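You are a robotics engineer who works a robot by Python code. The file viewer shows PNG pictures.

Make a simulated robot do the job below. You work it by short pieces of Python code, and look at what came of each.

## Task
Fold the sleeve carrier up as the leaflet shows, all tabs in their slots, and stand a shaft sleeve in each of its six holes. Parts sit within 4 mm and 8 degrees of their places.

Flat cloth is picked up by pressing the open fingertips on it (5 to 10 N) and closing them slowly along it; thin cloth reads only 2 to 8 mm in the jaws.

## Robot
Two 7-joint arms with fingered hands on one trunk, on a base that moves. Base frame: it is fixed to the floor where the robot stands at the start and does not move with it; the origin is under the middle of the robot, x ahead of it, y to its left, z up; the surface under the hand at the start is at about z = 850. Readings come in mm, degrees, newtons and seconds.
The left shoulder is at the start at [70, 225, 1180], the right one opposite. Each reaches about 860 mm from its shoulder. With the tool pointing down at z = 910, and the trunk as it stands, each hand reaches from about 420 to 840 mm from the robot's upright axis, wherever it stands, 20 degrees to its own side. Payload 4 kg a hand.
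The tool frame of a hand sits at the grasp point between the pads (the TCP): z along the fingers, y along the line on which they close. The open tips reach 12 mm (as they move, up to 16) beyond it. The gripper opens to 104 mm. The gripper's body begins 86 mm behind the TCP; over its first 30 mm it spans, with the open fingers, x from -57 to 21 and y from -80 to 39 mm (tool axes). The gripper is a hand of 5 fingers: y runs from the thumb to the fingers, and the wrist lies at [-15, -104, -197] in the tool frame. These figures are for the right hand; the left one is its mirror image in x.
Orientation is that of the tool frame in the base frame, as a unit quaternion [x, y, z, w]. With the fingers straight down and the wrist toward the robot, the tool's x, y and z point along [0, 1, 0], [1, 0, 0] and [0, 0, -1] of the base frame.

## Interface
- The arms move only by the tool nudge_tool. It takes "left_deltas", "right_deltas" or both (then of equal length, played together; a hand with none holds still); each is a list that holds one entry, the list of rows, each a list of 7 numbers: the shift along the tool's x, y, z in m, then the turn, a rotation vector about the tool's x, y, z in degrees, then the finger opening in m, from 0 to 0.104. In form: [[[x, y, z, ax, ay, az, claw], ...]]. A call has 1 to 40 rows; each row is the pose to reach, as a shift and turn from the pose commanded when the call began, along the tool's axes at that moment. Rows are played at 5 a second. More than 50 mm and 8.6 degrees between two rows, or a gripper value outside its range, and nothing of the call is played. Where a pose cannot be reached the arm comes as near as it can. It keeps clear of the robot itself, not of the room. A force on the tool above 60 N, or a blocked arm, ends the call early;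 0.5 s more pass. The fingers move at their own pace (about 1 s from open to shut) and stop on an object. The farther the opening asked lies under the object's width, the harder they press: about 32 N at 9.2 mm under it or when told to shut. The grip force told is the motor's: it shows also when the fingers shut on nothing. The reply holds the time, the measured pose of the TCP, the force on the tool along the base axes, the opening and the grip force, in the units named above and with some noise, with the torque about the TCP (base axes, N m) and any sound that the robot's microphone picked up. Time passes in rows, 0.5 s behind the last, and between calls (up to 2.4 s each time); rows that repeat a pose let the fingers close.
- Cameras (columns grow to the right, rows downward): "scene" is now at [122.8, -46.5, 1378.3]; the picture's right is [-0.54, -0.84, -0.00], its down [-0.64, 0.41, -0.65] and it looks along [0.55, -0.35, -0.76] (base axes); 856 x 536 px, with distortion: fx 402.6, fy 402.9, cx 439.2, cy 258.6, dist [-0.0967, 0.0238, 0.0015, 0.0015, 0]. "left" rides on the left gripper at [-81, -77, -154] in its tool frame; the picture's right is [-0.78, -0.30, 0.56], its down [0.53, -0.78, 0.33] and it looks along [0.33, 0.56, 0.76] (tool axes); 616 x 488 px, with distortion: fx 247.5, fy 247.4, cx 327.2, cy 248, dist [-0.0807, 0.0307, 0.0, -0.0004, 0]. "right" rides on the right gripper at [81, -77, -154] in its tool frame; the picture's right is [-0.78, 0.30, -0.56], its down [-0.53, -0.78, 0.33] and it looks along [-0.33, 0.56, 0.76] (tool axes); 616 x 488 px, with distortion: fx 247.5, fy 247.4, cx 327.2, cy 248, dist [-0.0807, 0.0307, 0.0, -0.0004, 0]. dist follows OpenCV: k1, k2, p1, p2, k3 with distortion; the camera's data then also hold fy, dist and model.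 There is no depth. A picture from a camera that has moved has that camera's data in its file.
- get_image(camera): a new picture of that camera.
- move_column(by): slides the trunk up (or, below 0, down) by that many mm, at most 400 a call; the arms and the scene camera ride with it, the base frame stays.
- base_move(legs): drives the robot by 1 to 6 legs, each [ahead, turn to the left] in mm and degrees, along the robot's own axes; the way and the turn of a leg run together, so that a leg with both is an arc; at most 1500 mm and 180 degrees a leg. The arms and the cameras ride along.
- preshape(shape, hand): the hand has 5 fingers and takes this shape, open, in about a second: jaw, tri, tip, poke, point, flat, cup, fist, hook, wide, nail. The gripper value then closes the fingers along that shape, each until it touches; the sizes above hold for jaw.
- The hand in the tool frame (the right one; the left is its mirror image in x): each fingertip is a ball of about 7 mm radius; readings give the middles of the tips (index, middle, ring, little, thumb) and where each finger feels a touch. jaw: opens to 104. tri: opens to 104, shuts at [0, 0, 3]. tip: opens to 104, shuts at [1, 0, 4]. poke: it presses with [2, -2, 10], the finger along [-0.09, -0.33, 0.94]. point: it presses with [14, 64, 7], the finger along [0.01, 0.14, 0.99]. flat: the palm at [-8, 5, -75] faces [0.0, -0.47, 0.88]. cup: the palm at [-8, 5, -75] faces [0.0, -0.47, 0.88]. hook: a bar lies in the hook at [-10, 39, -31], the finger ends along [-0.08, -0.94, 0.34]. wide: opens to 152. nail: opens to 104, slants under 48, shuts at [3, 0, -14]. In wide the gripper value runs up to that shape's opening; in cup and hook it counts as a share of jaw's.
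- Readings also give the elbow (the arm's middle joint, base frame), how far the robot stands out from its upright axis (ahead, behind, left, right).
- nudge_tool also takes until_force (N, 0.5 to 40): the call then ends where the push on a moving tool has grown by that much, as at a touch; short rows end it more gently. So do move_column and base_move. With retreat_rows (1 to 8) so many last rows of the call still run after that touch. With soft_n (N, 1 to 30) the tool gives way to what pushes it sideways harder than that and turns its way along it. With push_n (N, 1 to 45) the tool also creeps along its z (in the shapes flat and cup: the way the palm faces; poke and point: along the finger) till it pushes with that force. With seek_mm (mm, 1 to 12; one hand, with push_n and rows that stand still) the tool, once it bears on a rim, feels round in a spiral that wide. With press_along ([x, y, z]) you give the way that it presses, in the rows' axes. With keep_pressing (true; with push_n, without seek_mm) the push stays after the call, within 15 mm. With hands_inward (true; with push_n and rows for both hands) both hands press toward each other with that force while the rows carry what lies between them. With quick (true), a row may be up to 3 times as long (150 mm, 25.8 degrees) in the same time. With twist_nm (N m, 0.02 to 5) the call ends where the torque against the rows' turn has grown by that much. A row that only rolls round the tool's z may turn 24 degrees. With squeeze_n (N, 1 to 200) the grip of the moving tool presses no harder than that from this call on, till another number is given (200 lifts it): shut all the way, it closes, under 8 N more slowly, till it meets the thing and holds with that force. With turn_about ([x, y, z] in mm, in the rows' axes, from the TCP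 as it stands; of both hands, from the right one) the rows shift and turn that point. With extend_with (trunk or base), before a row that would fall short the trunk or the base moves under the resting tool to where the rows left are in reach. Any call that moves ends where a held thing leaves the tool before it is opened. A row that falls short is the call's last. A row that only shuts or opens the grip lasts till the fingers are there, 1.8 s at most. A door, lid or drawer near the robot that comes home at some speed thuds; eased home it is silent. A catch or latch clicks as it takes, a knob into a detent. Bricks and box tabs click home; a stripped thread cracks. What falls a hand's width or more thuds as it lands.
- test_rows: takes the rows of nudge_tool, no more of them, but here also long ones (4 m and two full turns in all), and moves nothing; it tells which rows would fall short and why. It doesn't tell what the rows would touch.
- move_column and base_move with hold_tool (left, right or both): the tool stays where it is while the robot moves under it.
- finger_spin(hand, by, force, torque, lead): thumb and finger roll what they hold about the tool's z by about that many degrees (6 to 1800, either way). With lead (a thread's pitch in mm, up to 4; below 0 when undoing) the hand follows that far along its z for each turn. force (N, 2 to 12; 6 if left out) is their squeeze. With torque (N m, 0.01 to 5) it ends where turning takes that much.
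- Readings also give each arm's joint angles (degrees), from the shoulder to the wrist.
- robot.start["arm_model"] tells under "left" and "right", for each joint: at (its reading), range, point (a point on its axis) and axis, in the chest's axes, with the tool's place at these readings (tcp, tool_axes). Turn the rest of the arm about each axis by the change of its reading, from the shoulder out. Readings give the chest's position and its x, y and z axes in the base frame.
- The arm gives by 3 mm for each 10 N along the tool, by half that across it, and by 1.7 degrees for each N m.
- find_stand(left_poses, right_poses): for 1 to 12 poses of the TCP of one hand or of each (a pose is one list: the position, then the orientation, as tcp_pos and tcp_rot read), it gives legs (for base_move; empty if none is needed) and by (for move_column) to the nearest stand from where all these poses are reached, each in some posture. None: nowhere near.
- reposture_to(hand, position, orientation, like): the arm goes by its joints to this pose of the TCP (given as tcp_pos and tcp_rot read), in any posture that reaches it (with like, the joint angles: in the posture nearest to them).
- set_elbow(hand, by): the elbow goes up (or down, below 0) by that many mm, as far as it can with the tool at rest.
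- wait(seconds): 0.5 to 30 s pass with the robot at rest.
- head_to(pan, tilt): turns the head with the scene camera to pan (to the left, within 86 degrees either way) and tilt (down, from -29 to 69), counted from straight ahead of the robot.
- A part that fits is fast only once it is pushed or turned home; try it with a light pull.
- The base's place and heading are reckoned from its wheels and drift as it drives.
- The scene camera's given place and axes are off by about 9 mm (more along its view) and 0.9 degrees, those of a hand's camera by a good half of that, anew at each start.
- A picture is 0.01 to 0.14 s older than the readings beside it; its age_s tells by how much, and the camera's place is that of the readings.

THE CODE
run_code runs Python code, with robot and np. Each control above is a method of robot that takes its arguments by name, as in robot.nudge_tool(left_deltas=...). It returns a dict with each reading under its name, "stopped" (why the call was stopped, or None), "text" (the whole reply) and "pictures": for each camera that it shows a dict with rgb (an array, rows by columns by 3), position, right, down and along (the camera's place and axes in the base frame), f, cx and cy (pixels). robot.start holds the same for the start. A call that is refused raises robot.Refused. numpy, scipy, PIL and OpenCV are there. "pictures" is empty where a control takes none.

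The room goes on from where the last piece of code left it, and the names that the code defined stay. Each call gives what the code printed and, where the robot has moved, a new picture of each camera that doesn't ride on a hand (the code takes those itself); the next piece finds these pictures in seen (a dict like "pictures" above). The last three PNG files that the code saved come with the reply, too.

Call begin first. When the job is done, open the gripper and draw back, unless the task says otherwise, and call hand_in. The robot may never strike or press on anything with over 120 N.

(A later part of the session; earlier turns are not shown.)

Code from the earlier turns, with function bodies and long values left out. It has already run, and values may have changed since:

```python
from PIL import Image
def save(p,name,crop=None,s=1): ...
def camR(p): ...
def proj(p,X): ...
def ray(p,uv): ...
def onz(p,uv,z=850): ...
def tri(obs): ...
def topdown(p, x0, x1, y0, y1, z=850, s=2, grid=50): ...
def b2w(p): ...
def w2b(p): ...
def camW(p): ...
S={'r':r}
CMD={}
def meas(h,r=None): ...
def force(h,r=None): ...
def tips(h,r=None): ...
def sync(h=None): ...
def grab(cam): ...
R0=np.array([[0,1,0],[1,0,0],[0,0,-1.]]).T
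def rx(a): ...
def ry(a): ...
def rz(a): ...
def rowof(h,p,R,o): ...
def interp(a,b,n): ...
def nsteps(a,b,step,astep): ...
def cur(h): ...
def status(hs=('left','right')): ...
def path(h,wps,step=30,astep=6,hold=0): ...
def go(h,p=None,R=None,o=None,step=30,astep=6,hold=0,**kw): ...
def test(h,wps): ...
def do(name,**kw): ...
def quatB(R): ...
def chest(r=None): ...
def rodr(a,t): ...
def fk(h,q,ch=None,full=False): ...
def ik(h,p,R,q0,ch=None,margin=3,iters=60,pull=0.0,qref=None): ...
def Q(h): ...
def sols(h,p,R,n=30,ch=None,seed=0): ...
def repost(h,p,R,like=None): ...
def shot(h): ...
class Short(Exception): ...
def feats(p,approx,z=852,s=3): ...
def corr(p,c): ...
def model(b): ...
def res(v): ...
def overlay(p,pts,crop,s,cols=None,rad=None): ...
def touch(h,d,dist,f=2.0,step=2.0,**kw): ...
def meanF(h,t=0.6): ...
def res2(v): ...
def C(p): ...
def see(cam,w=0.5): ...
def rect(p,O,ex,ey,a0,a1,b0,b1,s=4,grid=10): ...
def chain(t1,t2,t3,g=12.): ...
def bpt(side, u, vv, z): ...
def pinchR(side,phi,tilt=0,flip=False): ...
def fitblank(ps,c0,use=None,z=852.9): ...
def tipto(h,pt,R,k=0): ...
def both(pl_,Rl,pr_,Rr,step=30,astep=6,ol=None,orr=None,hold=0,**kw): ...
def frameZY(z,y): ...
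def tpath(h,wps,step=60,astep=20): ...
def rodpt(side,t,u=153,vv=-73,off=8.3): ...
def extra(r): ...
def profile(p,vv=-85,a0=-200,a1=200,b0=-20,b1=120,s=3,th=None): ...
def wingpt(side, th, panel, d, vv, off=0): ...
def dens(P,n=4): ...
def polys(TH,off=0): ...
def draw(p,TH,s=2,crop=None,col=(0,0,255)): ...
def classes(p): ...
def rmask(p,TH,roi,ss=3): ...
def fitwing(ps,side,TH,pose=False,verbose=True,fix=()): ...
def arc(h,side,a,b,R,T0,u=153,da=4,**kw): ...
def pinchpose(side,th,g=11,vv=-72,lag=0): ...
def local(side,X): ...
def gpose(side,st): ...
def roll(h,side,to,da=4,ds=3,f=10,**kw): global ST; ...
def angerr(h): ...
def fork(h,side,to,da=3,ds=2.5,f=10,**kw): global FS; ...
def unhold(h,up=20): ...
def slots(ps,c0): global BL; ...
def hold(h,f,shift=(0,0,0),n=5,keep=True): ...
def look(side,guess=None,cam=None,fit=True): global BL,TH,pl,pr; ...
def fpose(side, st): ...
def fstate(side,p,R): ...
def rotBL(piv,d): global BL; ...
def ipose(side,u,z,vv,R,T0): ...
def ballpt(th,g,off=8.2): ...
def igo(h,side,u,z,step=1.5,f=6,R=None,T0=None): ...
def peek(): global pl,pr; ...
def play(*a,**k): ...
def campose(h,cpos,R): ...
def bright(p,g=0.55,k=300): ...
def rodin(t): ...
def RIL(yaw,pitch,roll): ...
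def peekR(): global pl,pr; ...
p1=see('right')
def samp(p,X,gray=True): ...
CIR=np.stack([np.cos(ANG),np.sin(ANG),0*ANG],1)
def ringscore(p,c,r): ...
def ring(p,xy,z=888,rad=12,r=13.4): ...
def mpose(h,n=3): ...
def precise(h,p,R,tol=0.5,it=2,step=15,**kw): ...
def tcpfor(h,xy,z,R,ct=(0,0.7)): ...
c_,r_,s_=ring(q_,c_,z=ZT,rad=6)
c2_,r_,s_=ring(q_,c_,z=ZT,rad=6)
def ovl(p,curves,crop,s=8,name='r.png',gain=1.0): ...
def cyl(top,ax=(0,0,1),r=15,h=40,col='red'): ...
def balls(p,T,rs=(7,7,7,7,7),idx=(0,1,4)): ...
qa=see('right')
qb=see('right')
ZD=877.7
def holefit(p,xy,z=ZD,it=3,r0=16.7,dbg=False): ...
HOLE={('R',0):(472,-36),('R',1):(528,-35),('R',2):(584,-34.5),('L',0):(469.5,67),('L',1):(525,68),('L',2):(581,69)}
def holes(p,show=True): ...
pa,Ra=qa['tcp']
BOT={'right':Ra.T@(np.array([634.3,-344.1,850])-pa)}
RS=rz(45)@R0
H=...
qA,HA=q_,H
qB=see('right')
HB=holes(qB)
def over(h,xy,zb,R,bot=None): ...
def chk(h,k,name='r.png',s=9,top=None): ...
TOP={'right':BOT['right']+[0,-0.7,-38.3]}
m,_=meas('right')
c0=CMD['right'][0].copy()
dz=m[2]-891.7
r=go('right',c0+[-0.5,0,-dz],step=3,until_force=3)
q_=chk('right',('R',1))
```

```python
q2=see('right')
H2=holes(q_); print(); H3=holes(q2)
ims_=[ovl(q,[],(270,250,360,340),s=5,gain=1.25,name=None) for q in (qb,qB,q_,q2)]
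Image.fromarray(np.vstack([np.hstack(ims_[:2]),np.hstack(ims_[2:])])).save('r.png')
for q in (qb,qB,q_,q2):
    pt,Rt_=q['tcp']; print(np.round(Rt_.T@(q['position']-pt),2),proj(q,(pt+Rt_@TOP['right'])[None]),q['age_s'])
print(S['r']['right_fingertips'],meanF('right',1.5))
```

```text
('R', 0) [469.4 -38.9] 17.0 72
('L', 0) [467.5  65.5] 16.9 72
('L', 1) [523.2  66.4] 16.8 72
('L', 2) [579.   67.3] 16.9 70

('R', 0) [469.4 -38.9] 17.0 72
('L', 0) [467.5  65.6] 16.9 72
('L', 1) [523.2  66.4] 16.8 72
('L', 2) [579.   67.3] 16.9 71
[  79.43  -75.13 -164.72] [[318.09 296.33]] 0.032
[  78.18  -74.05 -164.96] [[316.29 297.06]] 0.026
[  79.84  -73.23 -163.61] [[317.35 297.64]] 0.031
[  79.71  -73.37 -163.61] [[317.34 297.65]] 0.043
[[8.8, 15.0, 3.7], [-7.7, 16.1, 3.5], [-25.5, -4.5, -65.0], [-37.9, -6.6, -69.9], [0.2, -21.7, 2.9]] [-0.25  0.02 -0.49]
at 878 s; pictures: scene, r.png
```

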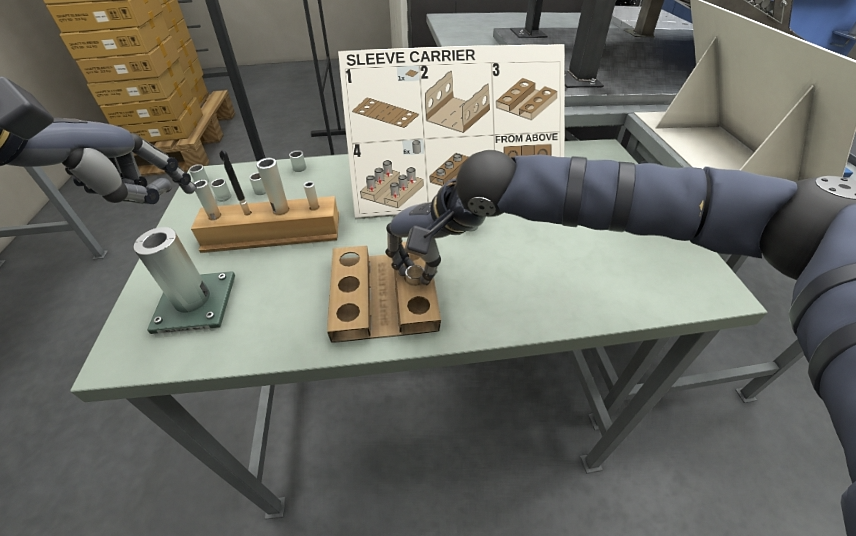

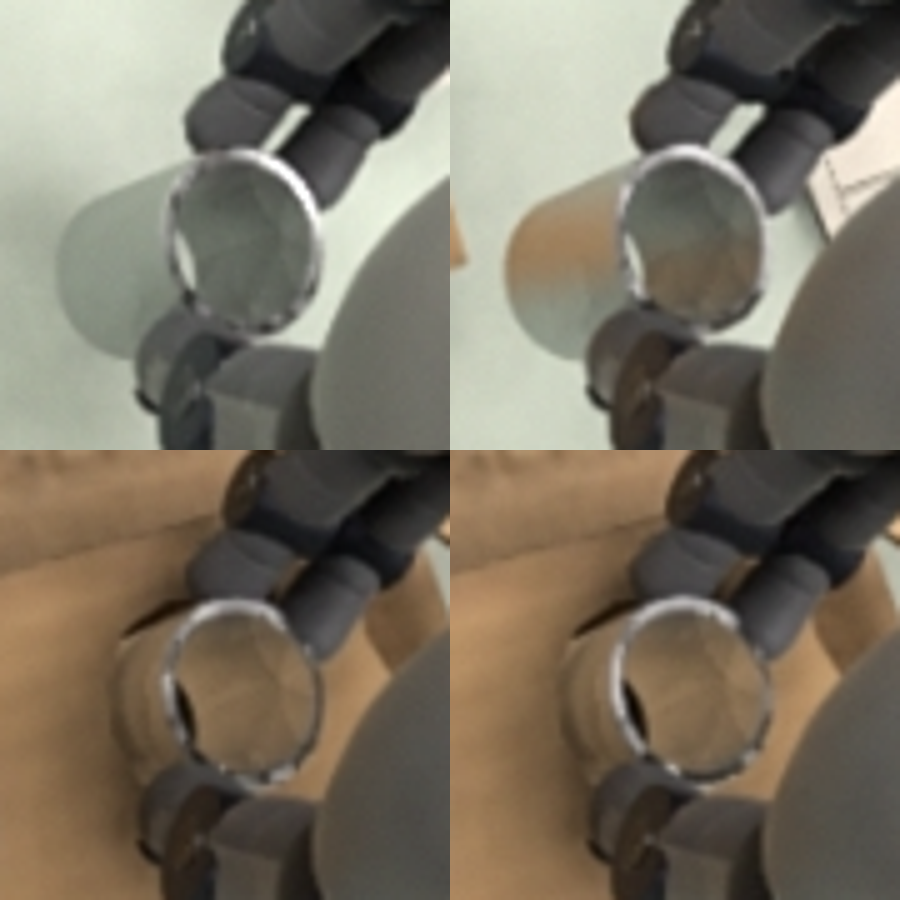

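```python
r=go('right',CMD['right'][0]+[0,0.3,-2],step=1,until_force=2.5)
print(S['r']['right_touch'],S['r']['right_fingertips'])
go('right',o=38,hold=4)
print(S['r']['right_touch'])
go('right',CMD['right'][0]+[0,0,50],step=6)
q_=see('right'); H=holes(q_)
c_,r_,s_=ring(q_,HOLE[('R',1)],z=891,rad=5); print(c_,r_,s_)
save(q_,'r.png',crop=(150,150,400,380),s=4)
```

```text
>> stopped in row 3 (right hand): the force on the tool changed by as much as was asked; the commanded pose now lies on the row's line, as far along as the tool got
STOPPED stopped in row 3 (right hand): the force on the tool changed by as much as was asked; the commanded pose now lies on the row's line, as far along as the tool got
R p [522.9 -37.3 892.3] dcmd [0. 0. 0.] dang 0.0 F [0.7 0.4 0.9] w 22.9 g 6.8 q [ 85  33 -95  96  70 -48  25]
[[7.4, 11.9, 5.5], [-5.2, 11.5, 2.5], None, None, [0.9, -16.5, 2.6]] [[8.8, 15.0, 3.7], [-8.8, 15.2, 2.2], [-25.5, -4.5, -65.0], [-37.9, -6.6, -69.9], [1.1, -21.8, 2.7]]
R p [523.2 -37.8 891.3] dcmd [ 0.2 -0.6 -1. ] dang 0.0 F [ 1.  -0.4 -0.1] w 38.4 g 0.1 q [ 85  33 -95  97  70 -49  25]
Traceback (most recent call last):
  File "code111", line 4, in <module>
    print(S['r']['right_touch'])
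          ~~~~~~^^^^^^^^^^^^^^^
KeyError: 'right_touch'
at 881 s; pictures: scene
```

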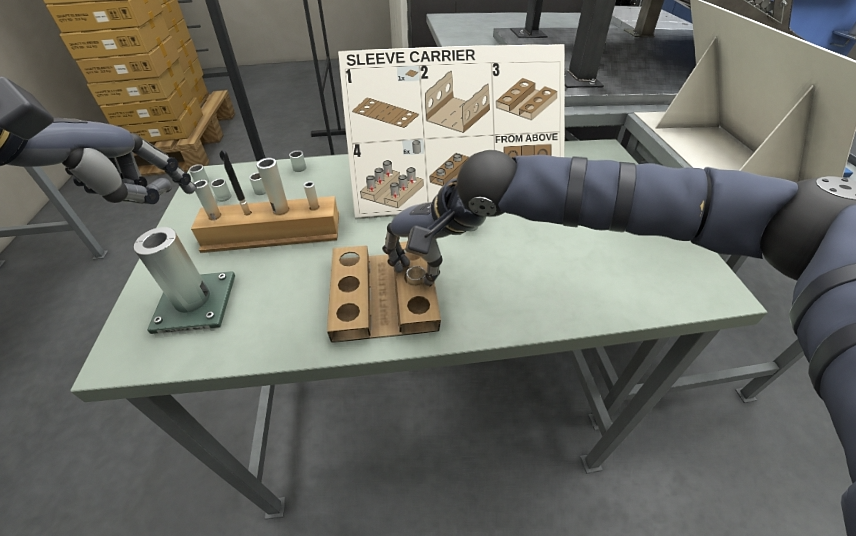

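```python
go('right',CMD['right'][0]+[0,0,50],step=6)
go('right',CMD['right'][0]+[50,-20,10],step=15)
q_=see('right'); H=holes(q_)
c_,r_,s_=ring(q_,HOLE[('R',1)],z=891,rad=5); print(c_,r_,s_)
save(q_,'r.png',crop=(100,150,400,400),s=4)
```

```text
R p [523.5 -36.7 940.1] dcmd [ 0.6  0.5 -2.2] dang 0.0 F [-0.7  1.2  0.3] w 38.1 g 0.0 q [ 89  34 -92  98  75 -53  24]
R p [573.8 -56.6 952.7] dcmd [0.9 0.7 0.4] dang 0.1 F [ 0.4 -0.3  0.7] w 38.1 g 0.1 q [ 89  32 -90  86  83 -54  11]
('R', 0) [467.4 -39.3] 16.8 72
('R', 1) [522.1 -38.4] 16.8 52
('R', 2) [577.9 -37.6] 16.7 72
('L', 0) [466.   63.6] 16.6 72
('L', 1) [520.9  64.4] 16.6 72
('L', 2) [575.9  65.1] 16.6 72
[521.41 -40.35 891.  ] 13.706015587071358 77.65709274171968
at 885 s; pictures: scene, r.png
```

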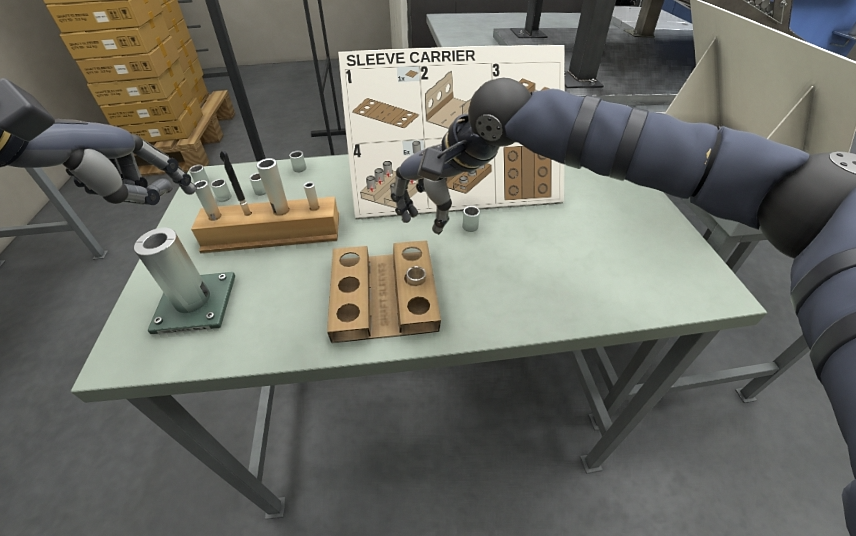

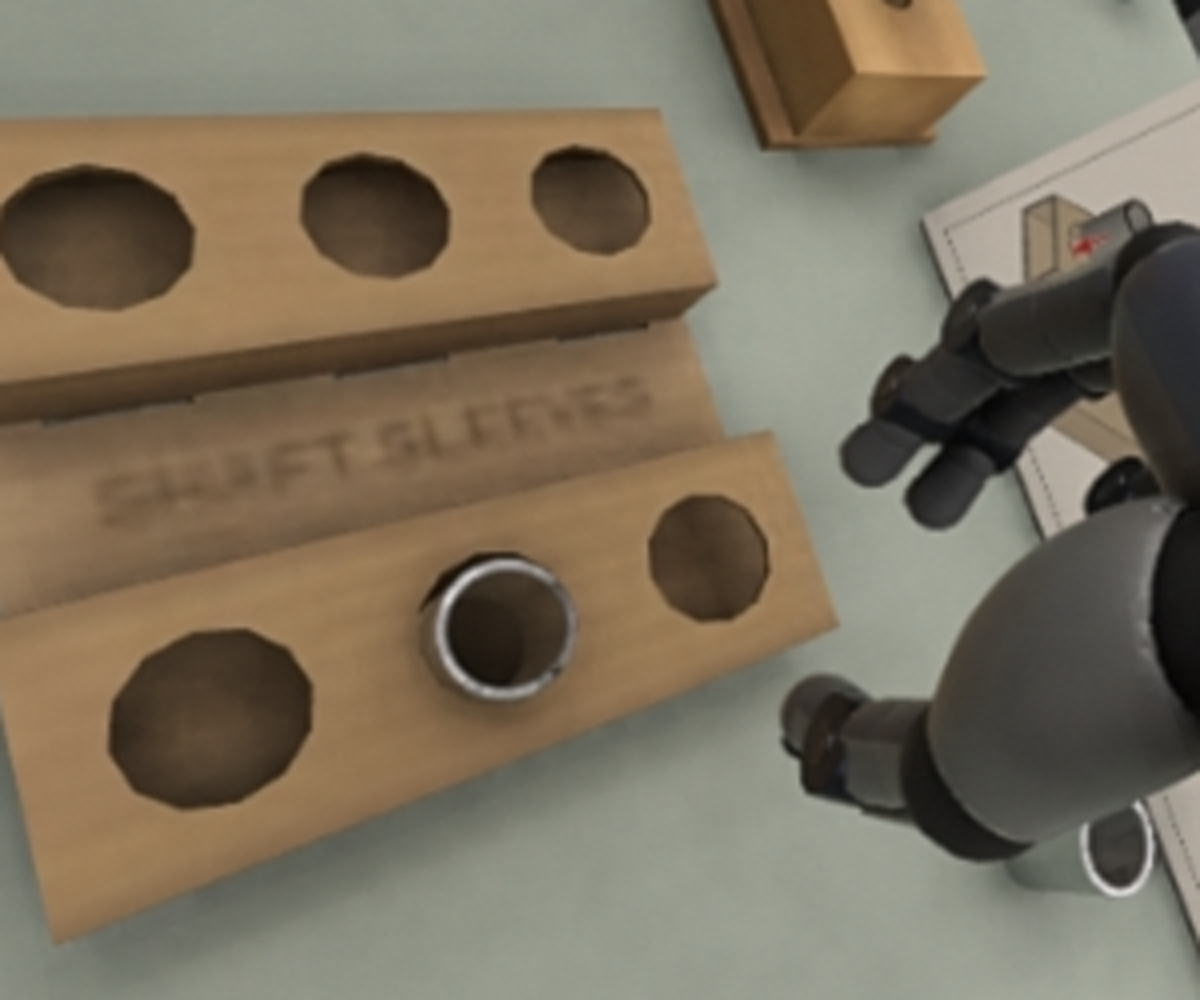

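```python
ps=see('scene')
print(tri([(qB,np.array([552,63.5])),(ps,np.array([339,51.5]))]))
print(tri([(p1,np.array([572.5,156])),(ps,np.array([564,45.]))]))
print(onz(qB,np.array([307,193.]),852),onz(p1,np.array([343,281.]),852))
RA=rz(5)@R0
go('right',[640,-190,950],RA,o=48,step=20)
q1=see('right'); c1,r_,s_=ring(q1,(668,-153),z=888.5,rad=9); print(c1,r_,s_)
save(q1,'r.png',s=2)
```

```text
(array([ 858.87,   64.17, 1116.83]), [array([1.2, 0.1]), array([-0.4,  0.4])])
(array([ 862.88, -352.19, 1117.14]), [array([0.8, 0.1]), array([-0.3,  0.3])])
[717.83  65.66 852.  ] [ 723.9  -356.08  852.  ]
R p [ 640.5 -191.2  949.4] dcmd [ 0.5 -1.2 -0.6] dang 0.3 F [-0.7 -0.3 -0.1] w 46.6 g 0.0 q [ 90  38 -93  80  65 -59  46]
[ 668.07 -153.08  888.5 ] 13.932693822047401 132.86667216793154
at 888 s; pictures: scene, r.png
```

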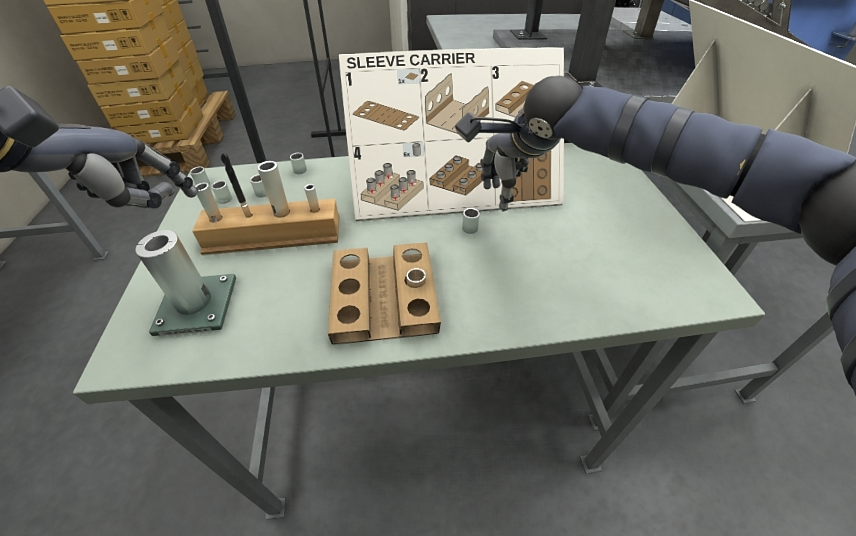

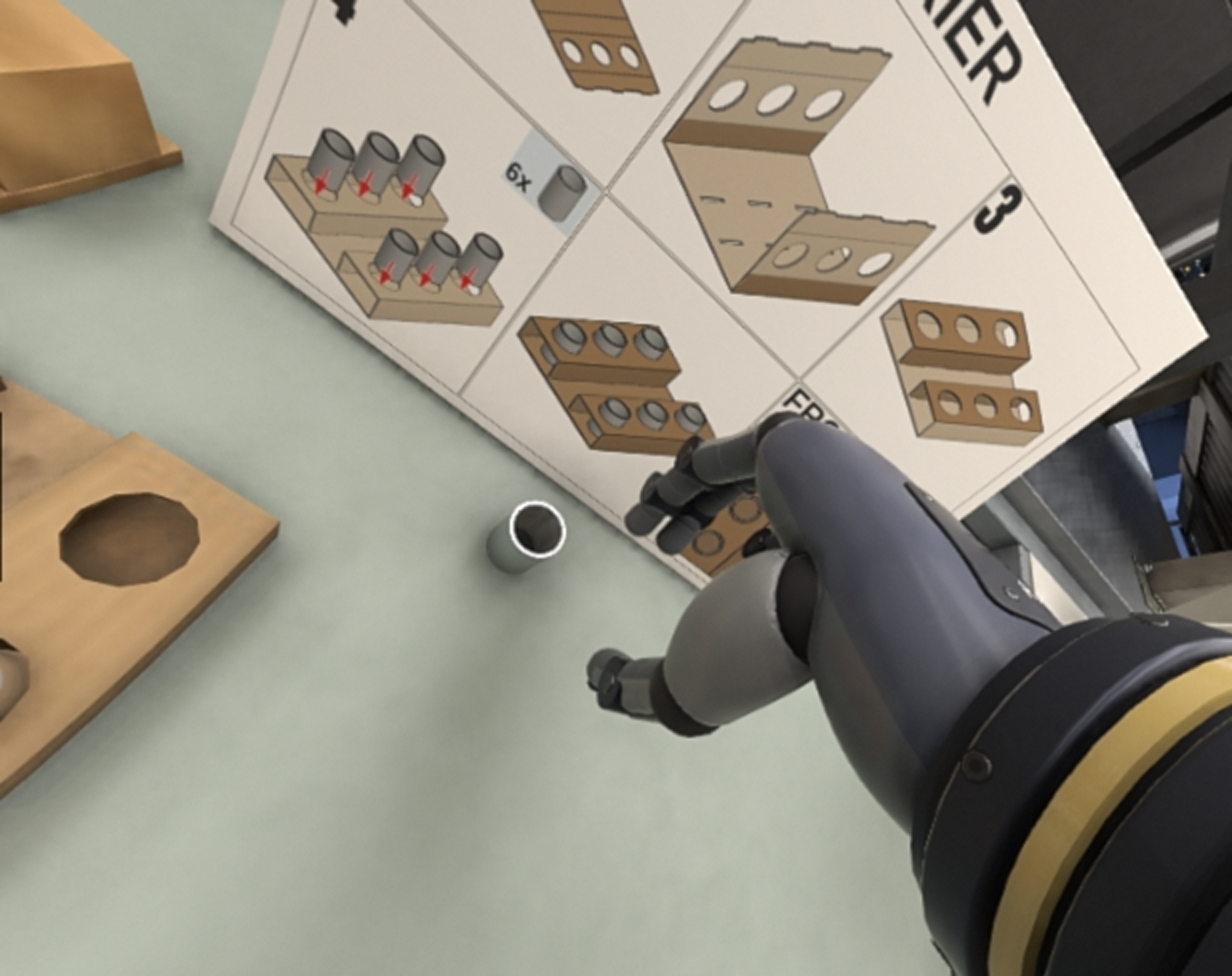

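```python
def CR(q): return np.stack([q['right'],q['down'],q['along']],1)
INH={'right':dict(bot=CR(qa).T@(np.array([634.3,-344.1,850])-qa['position']), top=CR(qa).T@(np.array([634.3,-344.1,888.3])+Ra@np.array([0,-0.7,0])-qa['position']))}
def held(h,q): return q['position']+CR(q)@INH[h]['top'], q['position']+CR(q)@INH[h]['bot']
def chk(h,k=None,name='r.png',s=9,q=None):
    q=see(h) if q is None else q
    tp,b=held(h,q); ax=tp-b
    cv_=cyl(tp,ax,h=np.linalg.norm(ax))
    hc=None
    if k is not None:
        H=holes(q,show=False); H={kk:v_ for kk,v_ in H.items() if kk!=k and kk not in FULL and v_[2]>=45}
        if len(H)>=1:
            d=np.median([H[kk][0][:2]-np.array(HOLE[kk]) for kk in H],0)
        else: d=np.zeros(2)
        hc=np.array(HOLE[k])+d
        f_=holefit(q,hc)
        print('others',len(H),'shift',np.round(d,1),'own fit',None if f_ is None else (np.round(f_[0][:2],1),f_[2]))
        cv_.append((np.array([*hc,ZD])+CIR*16.8,'lime'))
    uv=proj(q,((b+tp)/2)[None])[0]; u0,v0=int(uv[0])-55,int(uv[1])-50
    im=ovl(q,cv_,(u0,v0,u0+110,v0+100),s=s,gain=1.25,name=name)
    print('top',np.round(tp,1),'bottom',np.round(b,1),'hole',None if hc is None else np.round(hc,1),'touch',S['r'].get(h+'_touch'),'w',S['r'][h+'_gripper_width'])
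    return dict(q=q,top=tp,bot=b,hole=hc,im=im)
FULL={('R',1)}
OFFS={}
CT={'right':(-0.5,-0.5)}
print(precise('right',tcpfor('right',c1,925,RA,CT['right']),RA))
q1=see('right'); c1,r_,s_=ring(q1,c1,z=888.5,rad=6); print(c1,r_,s_)
print(precise('right',tcpfor('right',c1,887,RA,CT['right']),RA,step=6))
K=chk('right')
```

```text
[ 0.6   1.51 -0.35]
[ 667.45 -153.62  888.5 ] 14.546874538277851 45.483477526210194
[-0.73 -0.38  0.2 ]
top [ 667.7 -154.1  888.5] bottom [ 668.4 -153.8  850.2] hole None touch None w 46.7
at 898 s; pictures: scene, r.png
```

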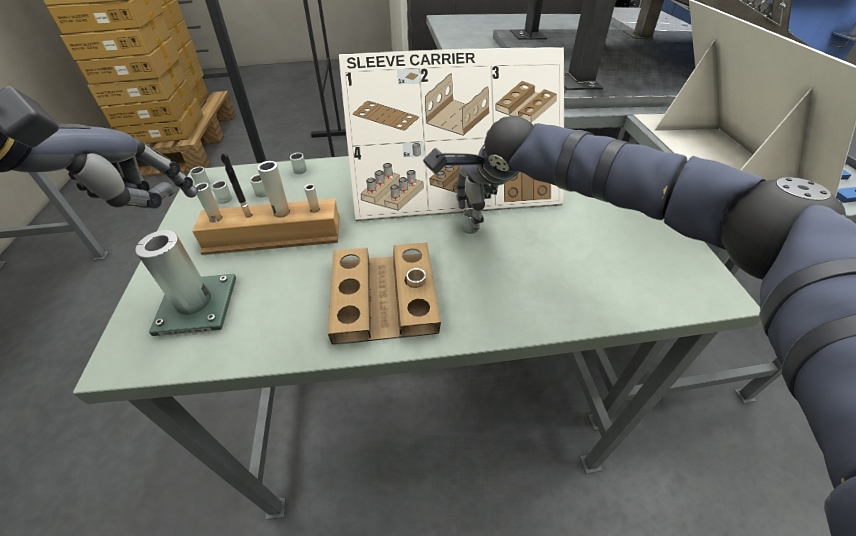

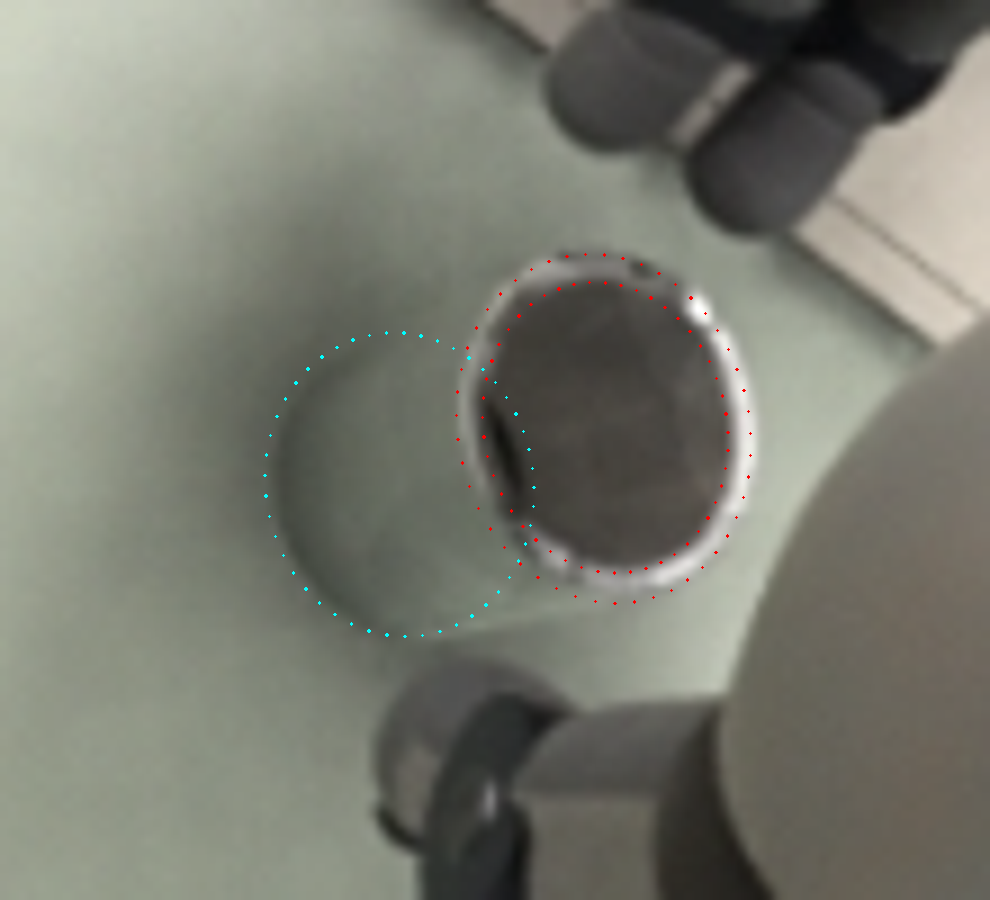

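```python
def grip(h,f=7):
    go(h,o=34,hold=1,squeeze_n=f,quiet=True)
    go(h,o=0,hold=6,squeeze_n=f)
    print(S['r'].get(h+'_touch'))
grip('right')
go('right',CMD['right'][0]+[0,0,18],step=6,quiet=True)
go('right',CMD['right'][0]+[-10,0,50],step=12,quiet=True)
K1=chk('right',name=None,s=7)
HOLE.update({('R',0):(467.4,-38.9),('R',1):(523.0,-37.9),('R',2):(578.6,-36.9),('L',0):(465.7,64.9),('L',1):(521.1,65.8),('L',2):(576.5,66.7)})
RS=rz(50)@R0
go('right',over('right',HOLE[('R',0)],918,RS),RS,step=20)
go('right',over('right',HOLE[('R',0)],882,RS),RS,step=8)
K=chk('right',('R',0),name=None,s=7)
Image.fromarray(np.hstack([K1['im'],K['im']])).save('r.png')
```

```text
R p [ 668.6 -152.7  886.9] dcmd [ 0.8  0.5 -0.8] dang 0.2 F [-0.8  0.4  0.5] w 23.9 g 5.5 q [ 84  28 -93  69  61 -54  46]
[[5.1, 12.2, 4.3], [-6.0, 12.6, 3.0], None, None, [0.1, -14.9, 3.0]]
top [ 657.  -152.6  956.2] bottom [ 657.9 -152.3  917.9] hole None touch [[6.4, 11.9, 3.9], [-6.8, 12.7, 3.1], None, None, [-1.4, -15.5, 2.6]] w 23.6
R p [464.1 -37.1 954.4] dcmd [-2.7  1.5 -0.3] dang 0.2 F [ 0.8  0.4 -0.4] w 23.2 g 7.0 q [ 88  39 -90 110  72 -55  26]
R p [467.5 -39.2 917.6] dcmd [ 0.7 -0.6 -1.1] dang 0.2 F [-0.5 -0.3  0.1] w 21.9 g 6.7 q [ 84  38 -92 109  68 -52  27]
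others 3 shift [3.1 1.9] own fit (array([471.2, -37.7]), 38)
top [468.5 -39.5 919.9] bottom [468.8 -38.9 881.6] hole [470.5 -37. ] touch [[5.5, 11.9, 3.8], [-6.3, 13.8, 4.2], None, None, [-0.9, -14.5, 2.7]] w 21.9
at 909 s; pictures: scene, r.png
```

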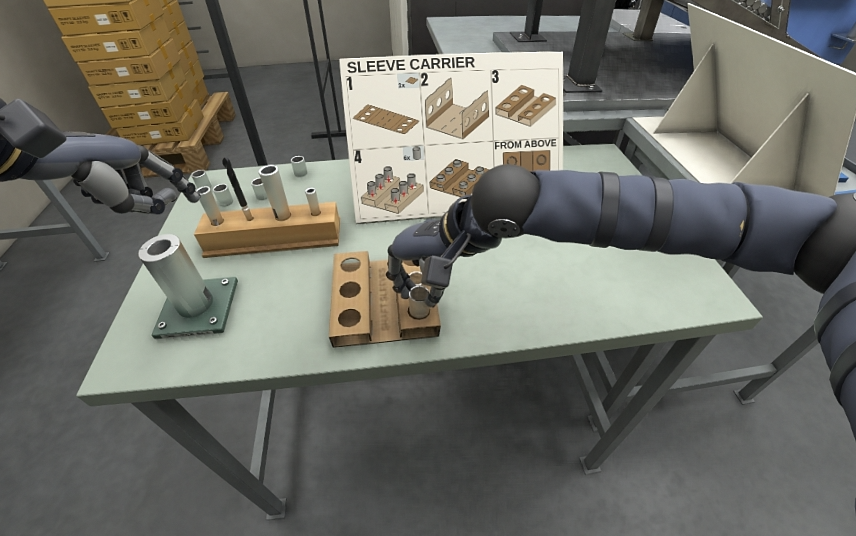

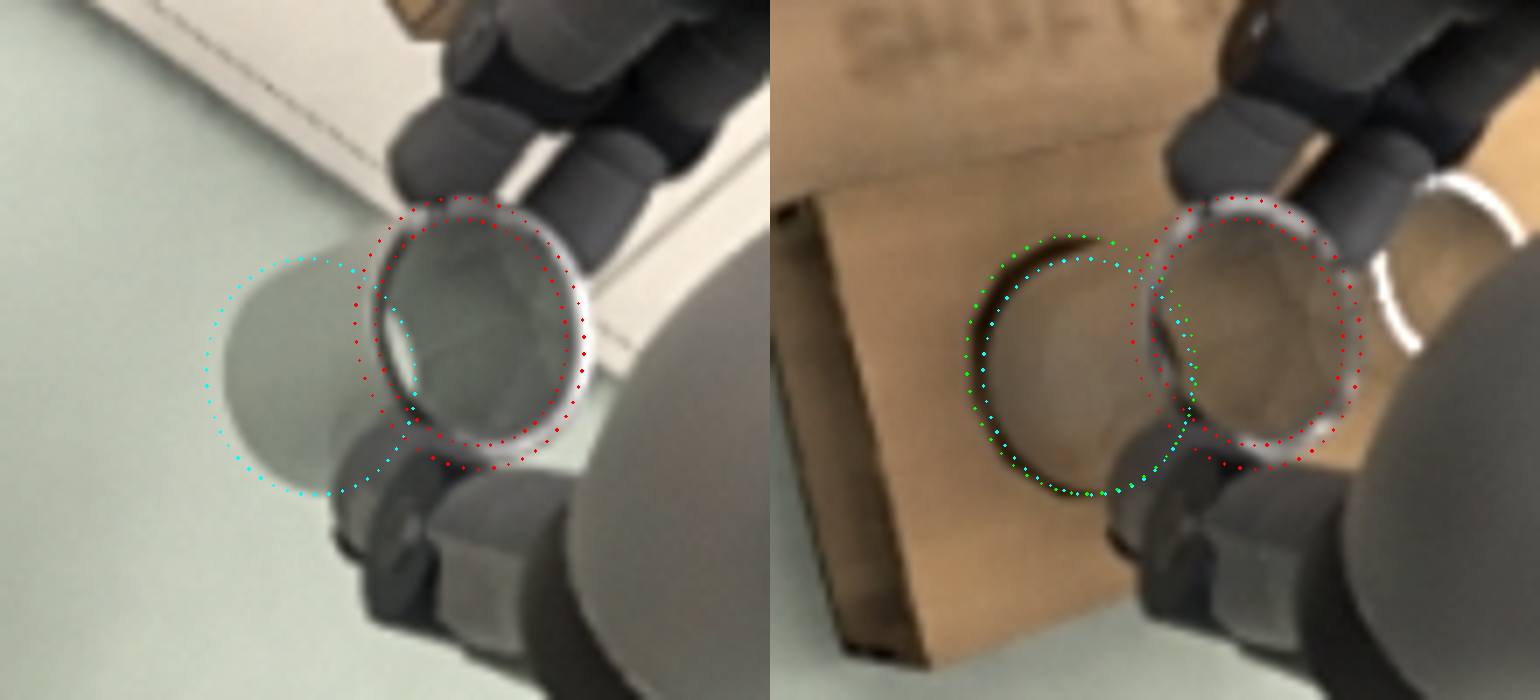

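```python
go('right',CMD['right'][0]+[1.6,1.6,-1],hold=1)
K=chk('right',('R',0))
```

```text
R p [468.6 -37.2 916.4] dcmd [ 0.2 -0.2 -1.3] dang 0.2 F [0.9 0.4 0.4] w 21.9 g 6.7 q [ 83  38 -92 108  68 -52  27]
others 3 shift [2.1 1.3] own fit (array([470.1, -37.8]), 38)
top [469.4 -38.2 918.8] bottom [469.8 -37.5 880.5] hole [469.5 -37.6] touch [[6.3, 12.7, 4.3], [-6.1, 13.2, 4.0], None, None, [-1.2, -15.3, 2.7]] w 22.1
at 910 s; pictures: scene, r.png
```

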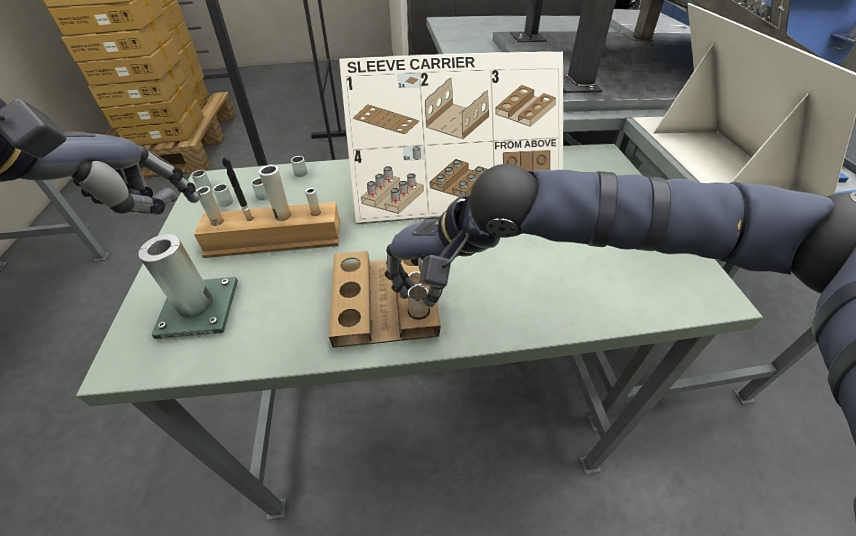

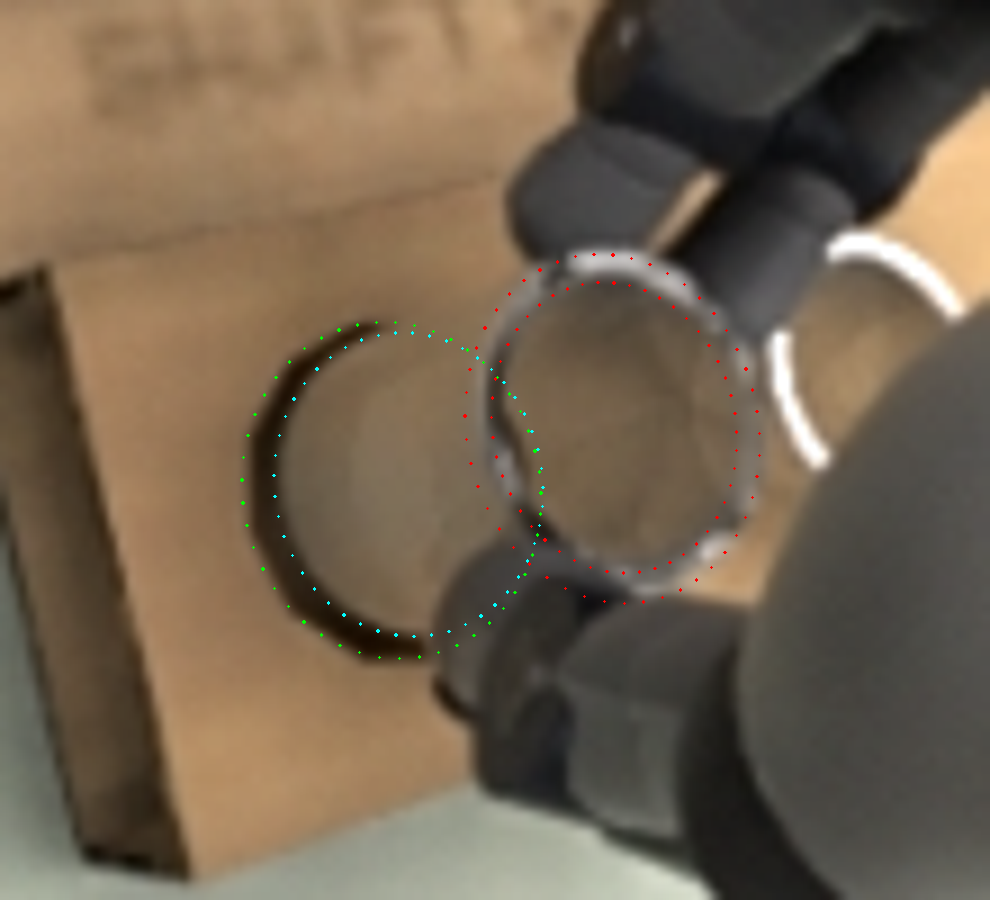

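```python
r=go('right',CMD['right'][0]+[0,0.3,-23],step=3,until_force=3)
K=chk('right',('R',0))
```

```text
>> stopped in row 3 (right hand): the force on the tool changed by as much as was asked; the commanded pose now lies on the row's line, as far along as the tool got
STOPPED stopped in row 3 (right hand): the force on the tool changed by as much as was asked; the commanded pose now lies on the row's line, as far along as the tool got
R p [466.7 -36.9 915.4] dcmd [0. 0. 0.] dang 0.0 F [ 0.5  0.  -0.9] w 24.4 g 7.1 q [ 83  38 -92 108  67 -52  27]
others 3 shift [1.3 1.7] own fit (array([469.3, -37.3]), 40)
top [468.  -37.8 916.1] bottom [468.4 -37.1 877.8] hole [468.7 -37.2] touch [[5.8, 12.6, 4.2], [-6.3, 12.1, 2.6], None, None, [-0.5, -15.6, 2.7]] w 24.4
at 911 s; pictures: scene, r.png
```

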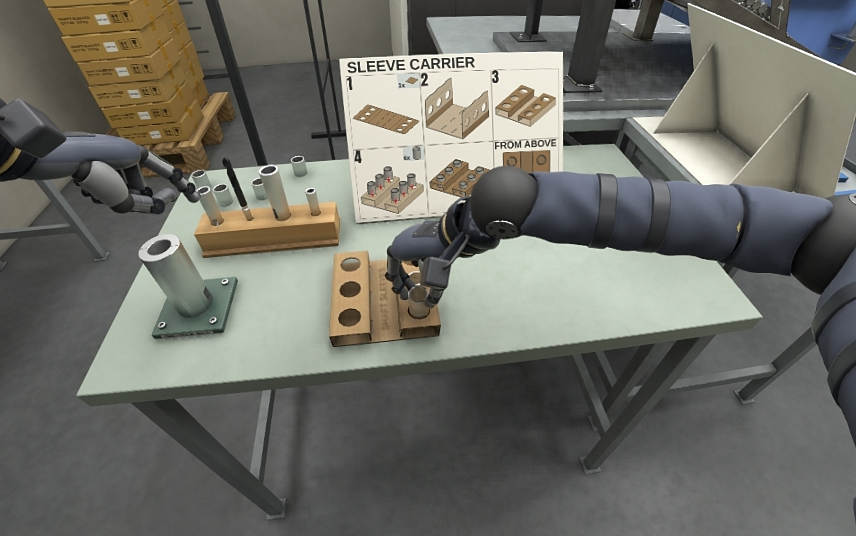

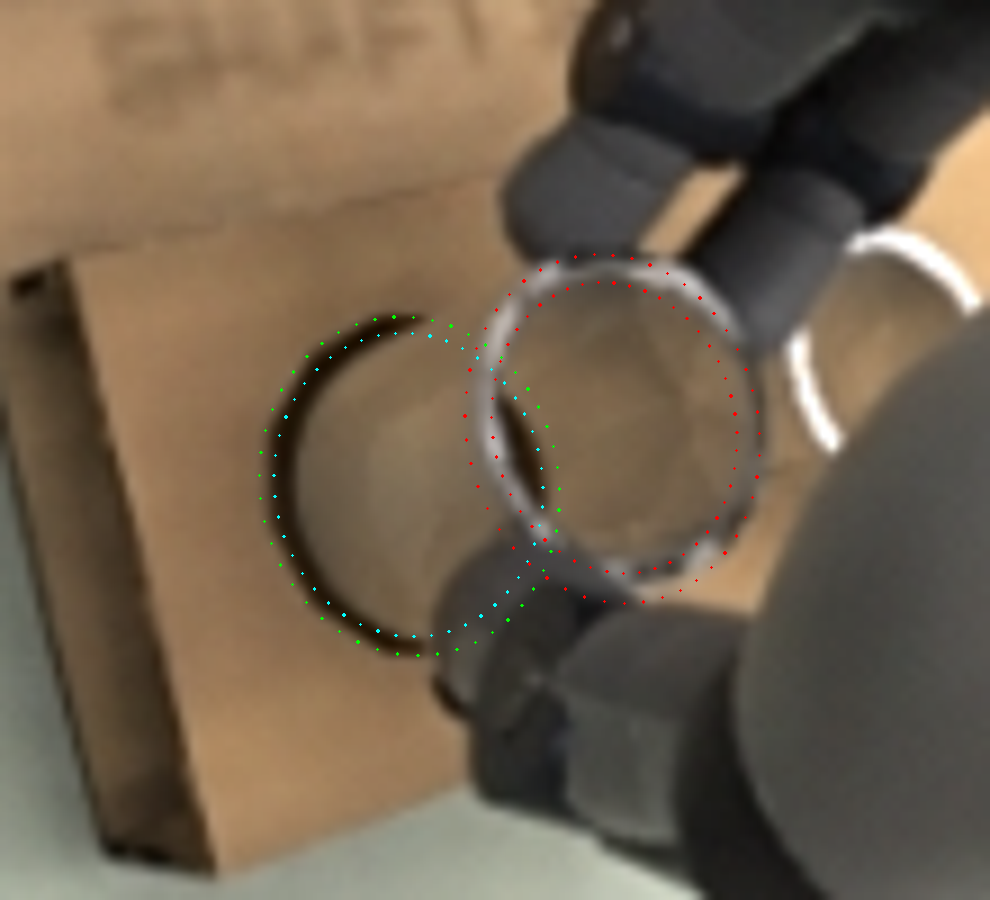

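```python
go('right',CMD['right'][0]+[-1.3,0,1.5],hold=2)
K=chk('right',('R',0))
```

```text
R p [467.6 -37.7 915.9] dcmd [ 2.2 -0.8 -1. ] dang 0.0 F [ 0.1 -0.5 -1.2] w 24.4 g 7.3 q [ 83  38 -91 109  67 -52  27]
others 3 shift [2.2 1.7] own fit (array([470.1, -37.3]), 37)
top [468.1 -37.5 918. ] bottom [468.5 -36.9 879.7] hole [469.6 -37.2] touch [[5.9, 11.3, 4.2], [-6.3, 12.4, 2.7], None, None, [0.1, -14.5, 3.9]] w 24.4
at 913 s; pictures: scene, r.png
```

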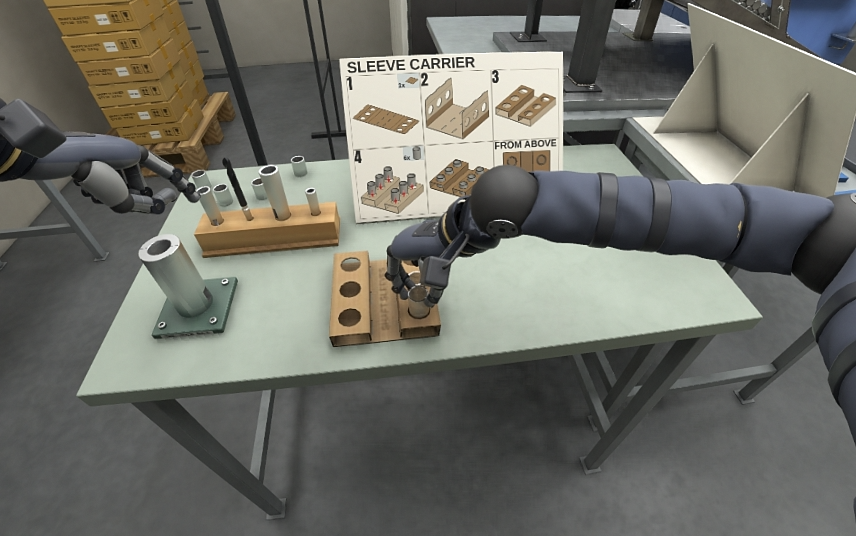

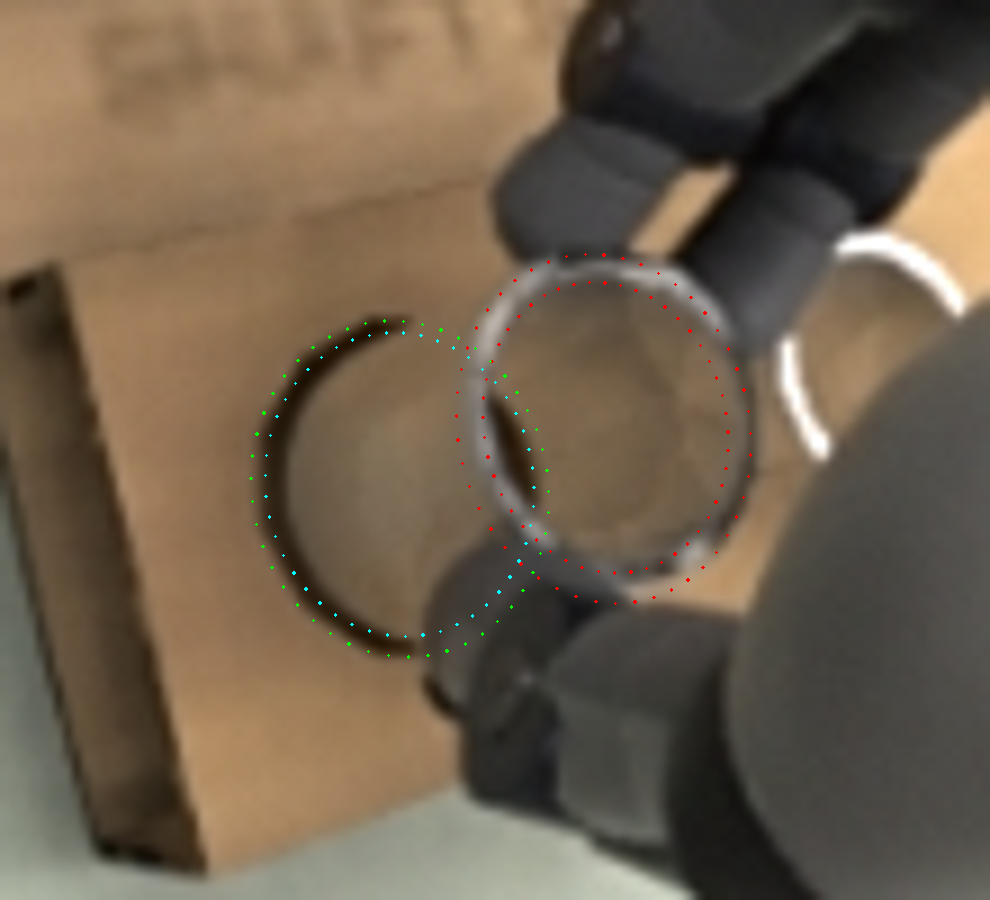

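```python
go('right',CMD['right'][0]+[-1.2,0.2,1.0],hold=2)
K0=chk('right',('R',0),name=None,s=7)
r=go('right',CMD['right'][0]+[0,0,-10],step=1.5,until_force=3)
K=chk('right',('R',0),name=None,s=7)
Image.fromarray(np.hstack([K0['im'],K['im']])).save('r.png')
```

```text
R p [465.5 -36.3 916.8] dcmd [ 1.3  0.4 -1.1] dang 0.0 F [-0.   0.6 -0.9] w 24.4 g 7.2 q [ 83  38 -91 109  67 -52  27]
others 3 shift [1. 2.] own fit (array([468.7, -37.2]), 36)
top [465.3 -37.2 919.3] bottom [465.6 -36.5 881. ] hole [468.4 -36.9] touch [[6.0, 11.7, 4.2], [-5.7, 13.1, 3.3], None, None, [-0.3, -15.3, 2.9]] w 24.4
R p [466.4 -38.  906.8] dcmd [ 2.2 -1.3 -1.1] dang 0.0 F [-0.4  0.2  0.3] w 23.2 g 6.9 q [ 82  38 -92 109  66 -52  27]
others 3 shift [1.  1.6] own fit (array([468.2, -36.9]), 25)
top [465.8 -37.7 909. ] bottom [466.1 -37.  870.7] hole [468.4 -37.3] touch [[7.3, 12.1, 4.3], [-5.1, 12.7, 3.9], None, None, [-0.1, -15.6, 2.7]] w 22.9
at 916 s; pictures: scene, r.png
```

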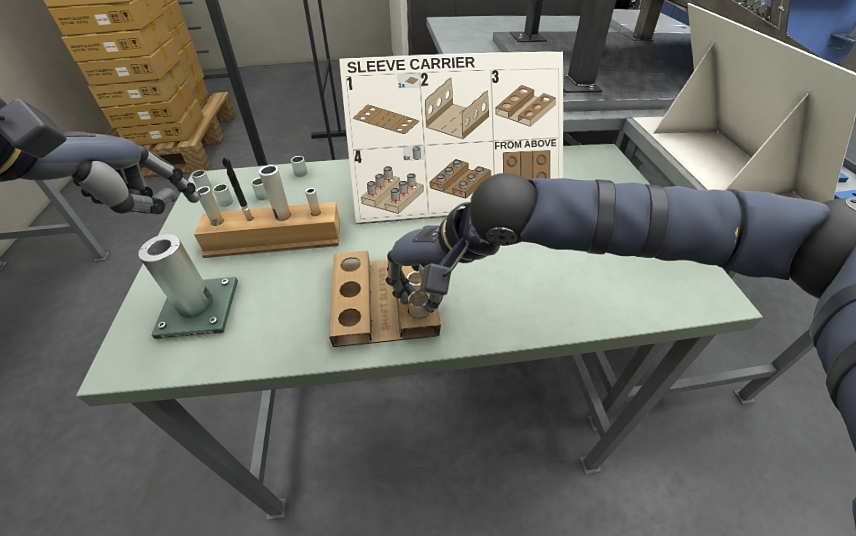

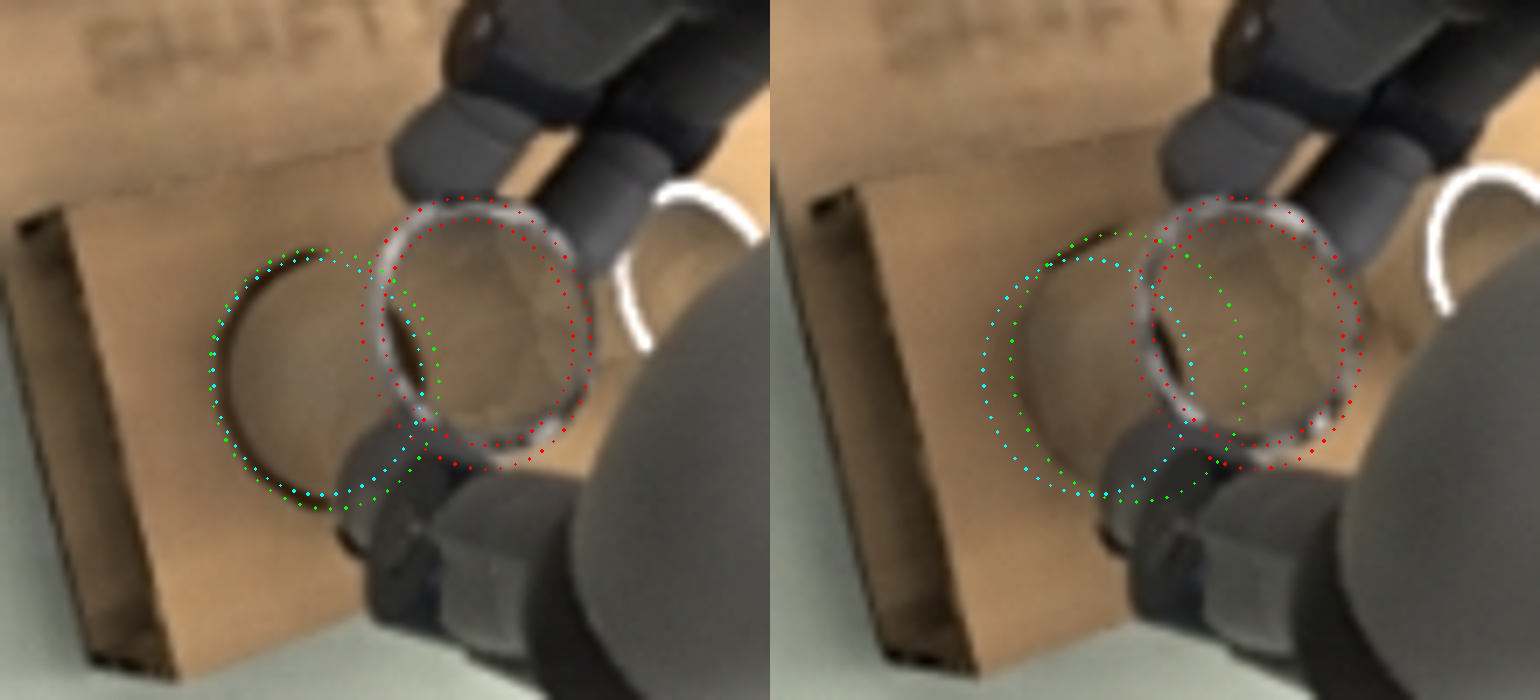

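```python
r=go('right',CMD['right'][0]+[0.8,1.0,-13],step=2.5,until_force=3)
K0=chk('right',('R',0),name=None,s=7)
r=go('right',CMD['right'][0]+[0,0,-3.5],step=1,until_force=2.5)
K=chk('right',('R',0),name=None,s=7)
Image.fromarray(np.hstack([K0['im'],K['im']])).save('r.png')
```

```text
R p [466.8 -34.6 895.1] dcmd [1.9 1.1 0.2] dang 0.2 F [-0.1 -0.2  0.2] w 22.9 g 6.7 q [ 81  38 -92 108  64 -51  28]
others 3 shift [1.9 1.5] own fit (array([469.7, -32.6]), 13)
top [466.7 -36.6 896.4] bottom [467.1 -36.  858.1] hole [469.3 -37.4] touch [[7.2, 11.6, 4.3], [-5.3, 13.6, 4.1], None, None, [-0.3, -15.3, 2.8]] w 22.9
R p [466.4 -36.9 891.3] dcmd [ 1.5 -1.1 -0.1] dang 0.1 F [0.8 0.3 0.6] w 22.4 g 6.9 q [ 80  38 -92 108  64 -50  28]
others 3 shift [2.6 1.5] own fit None
top [467.7 -37.1 893.4] bottom [468.  -36.4 855.1] hole [470.  -37.4] touch [[6.4, 12.4, 6.0], [-4.5, 12.9, 4.2], None, None, [0.2, -15.5, 2.9]] w 22.4
at 920 s; pictures: scene, r.png
```

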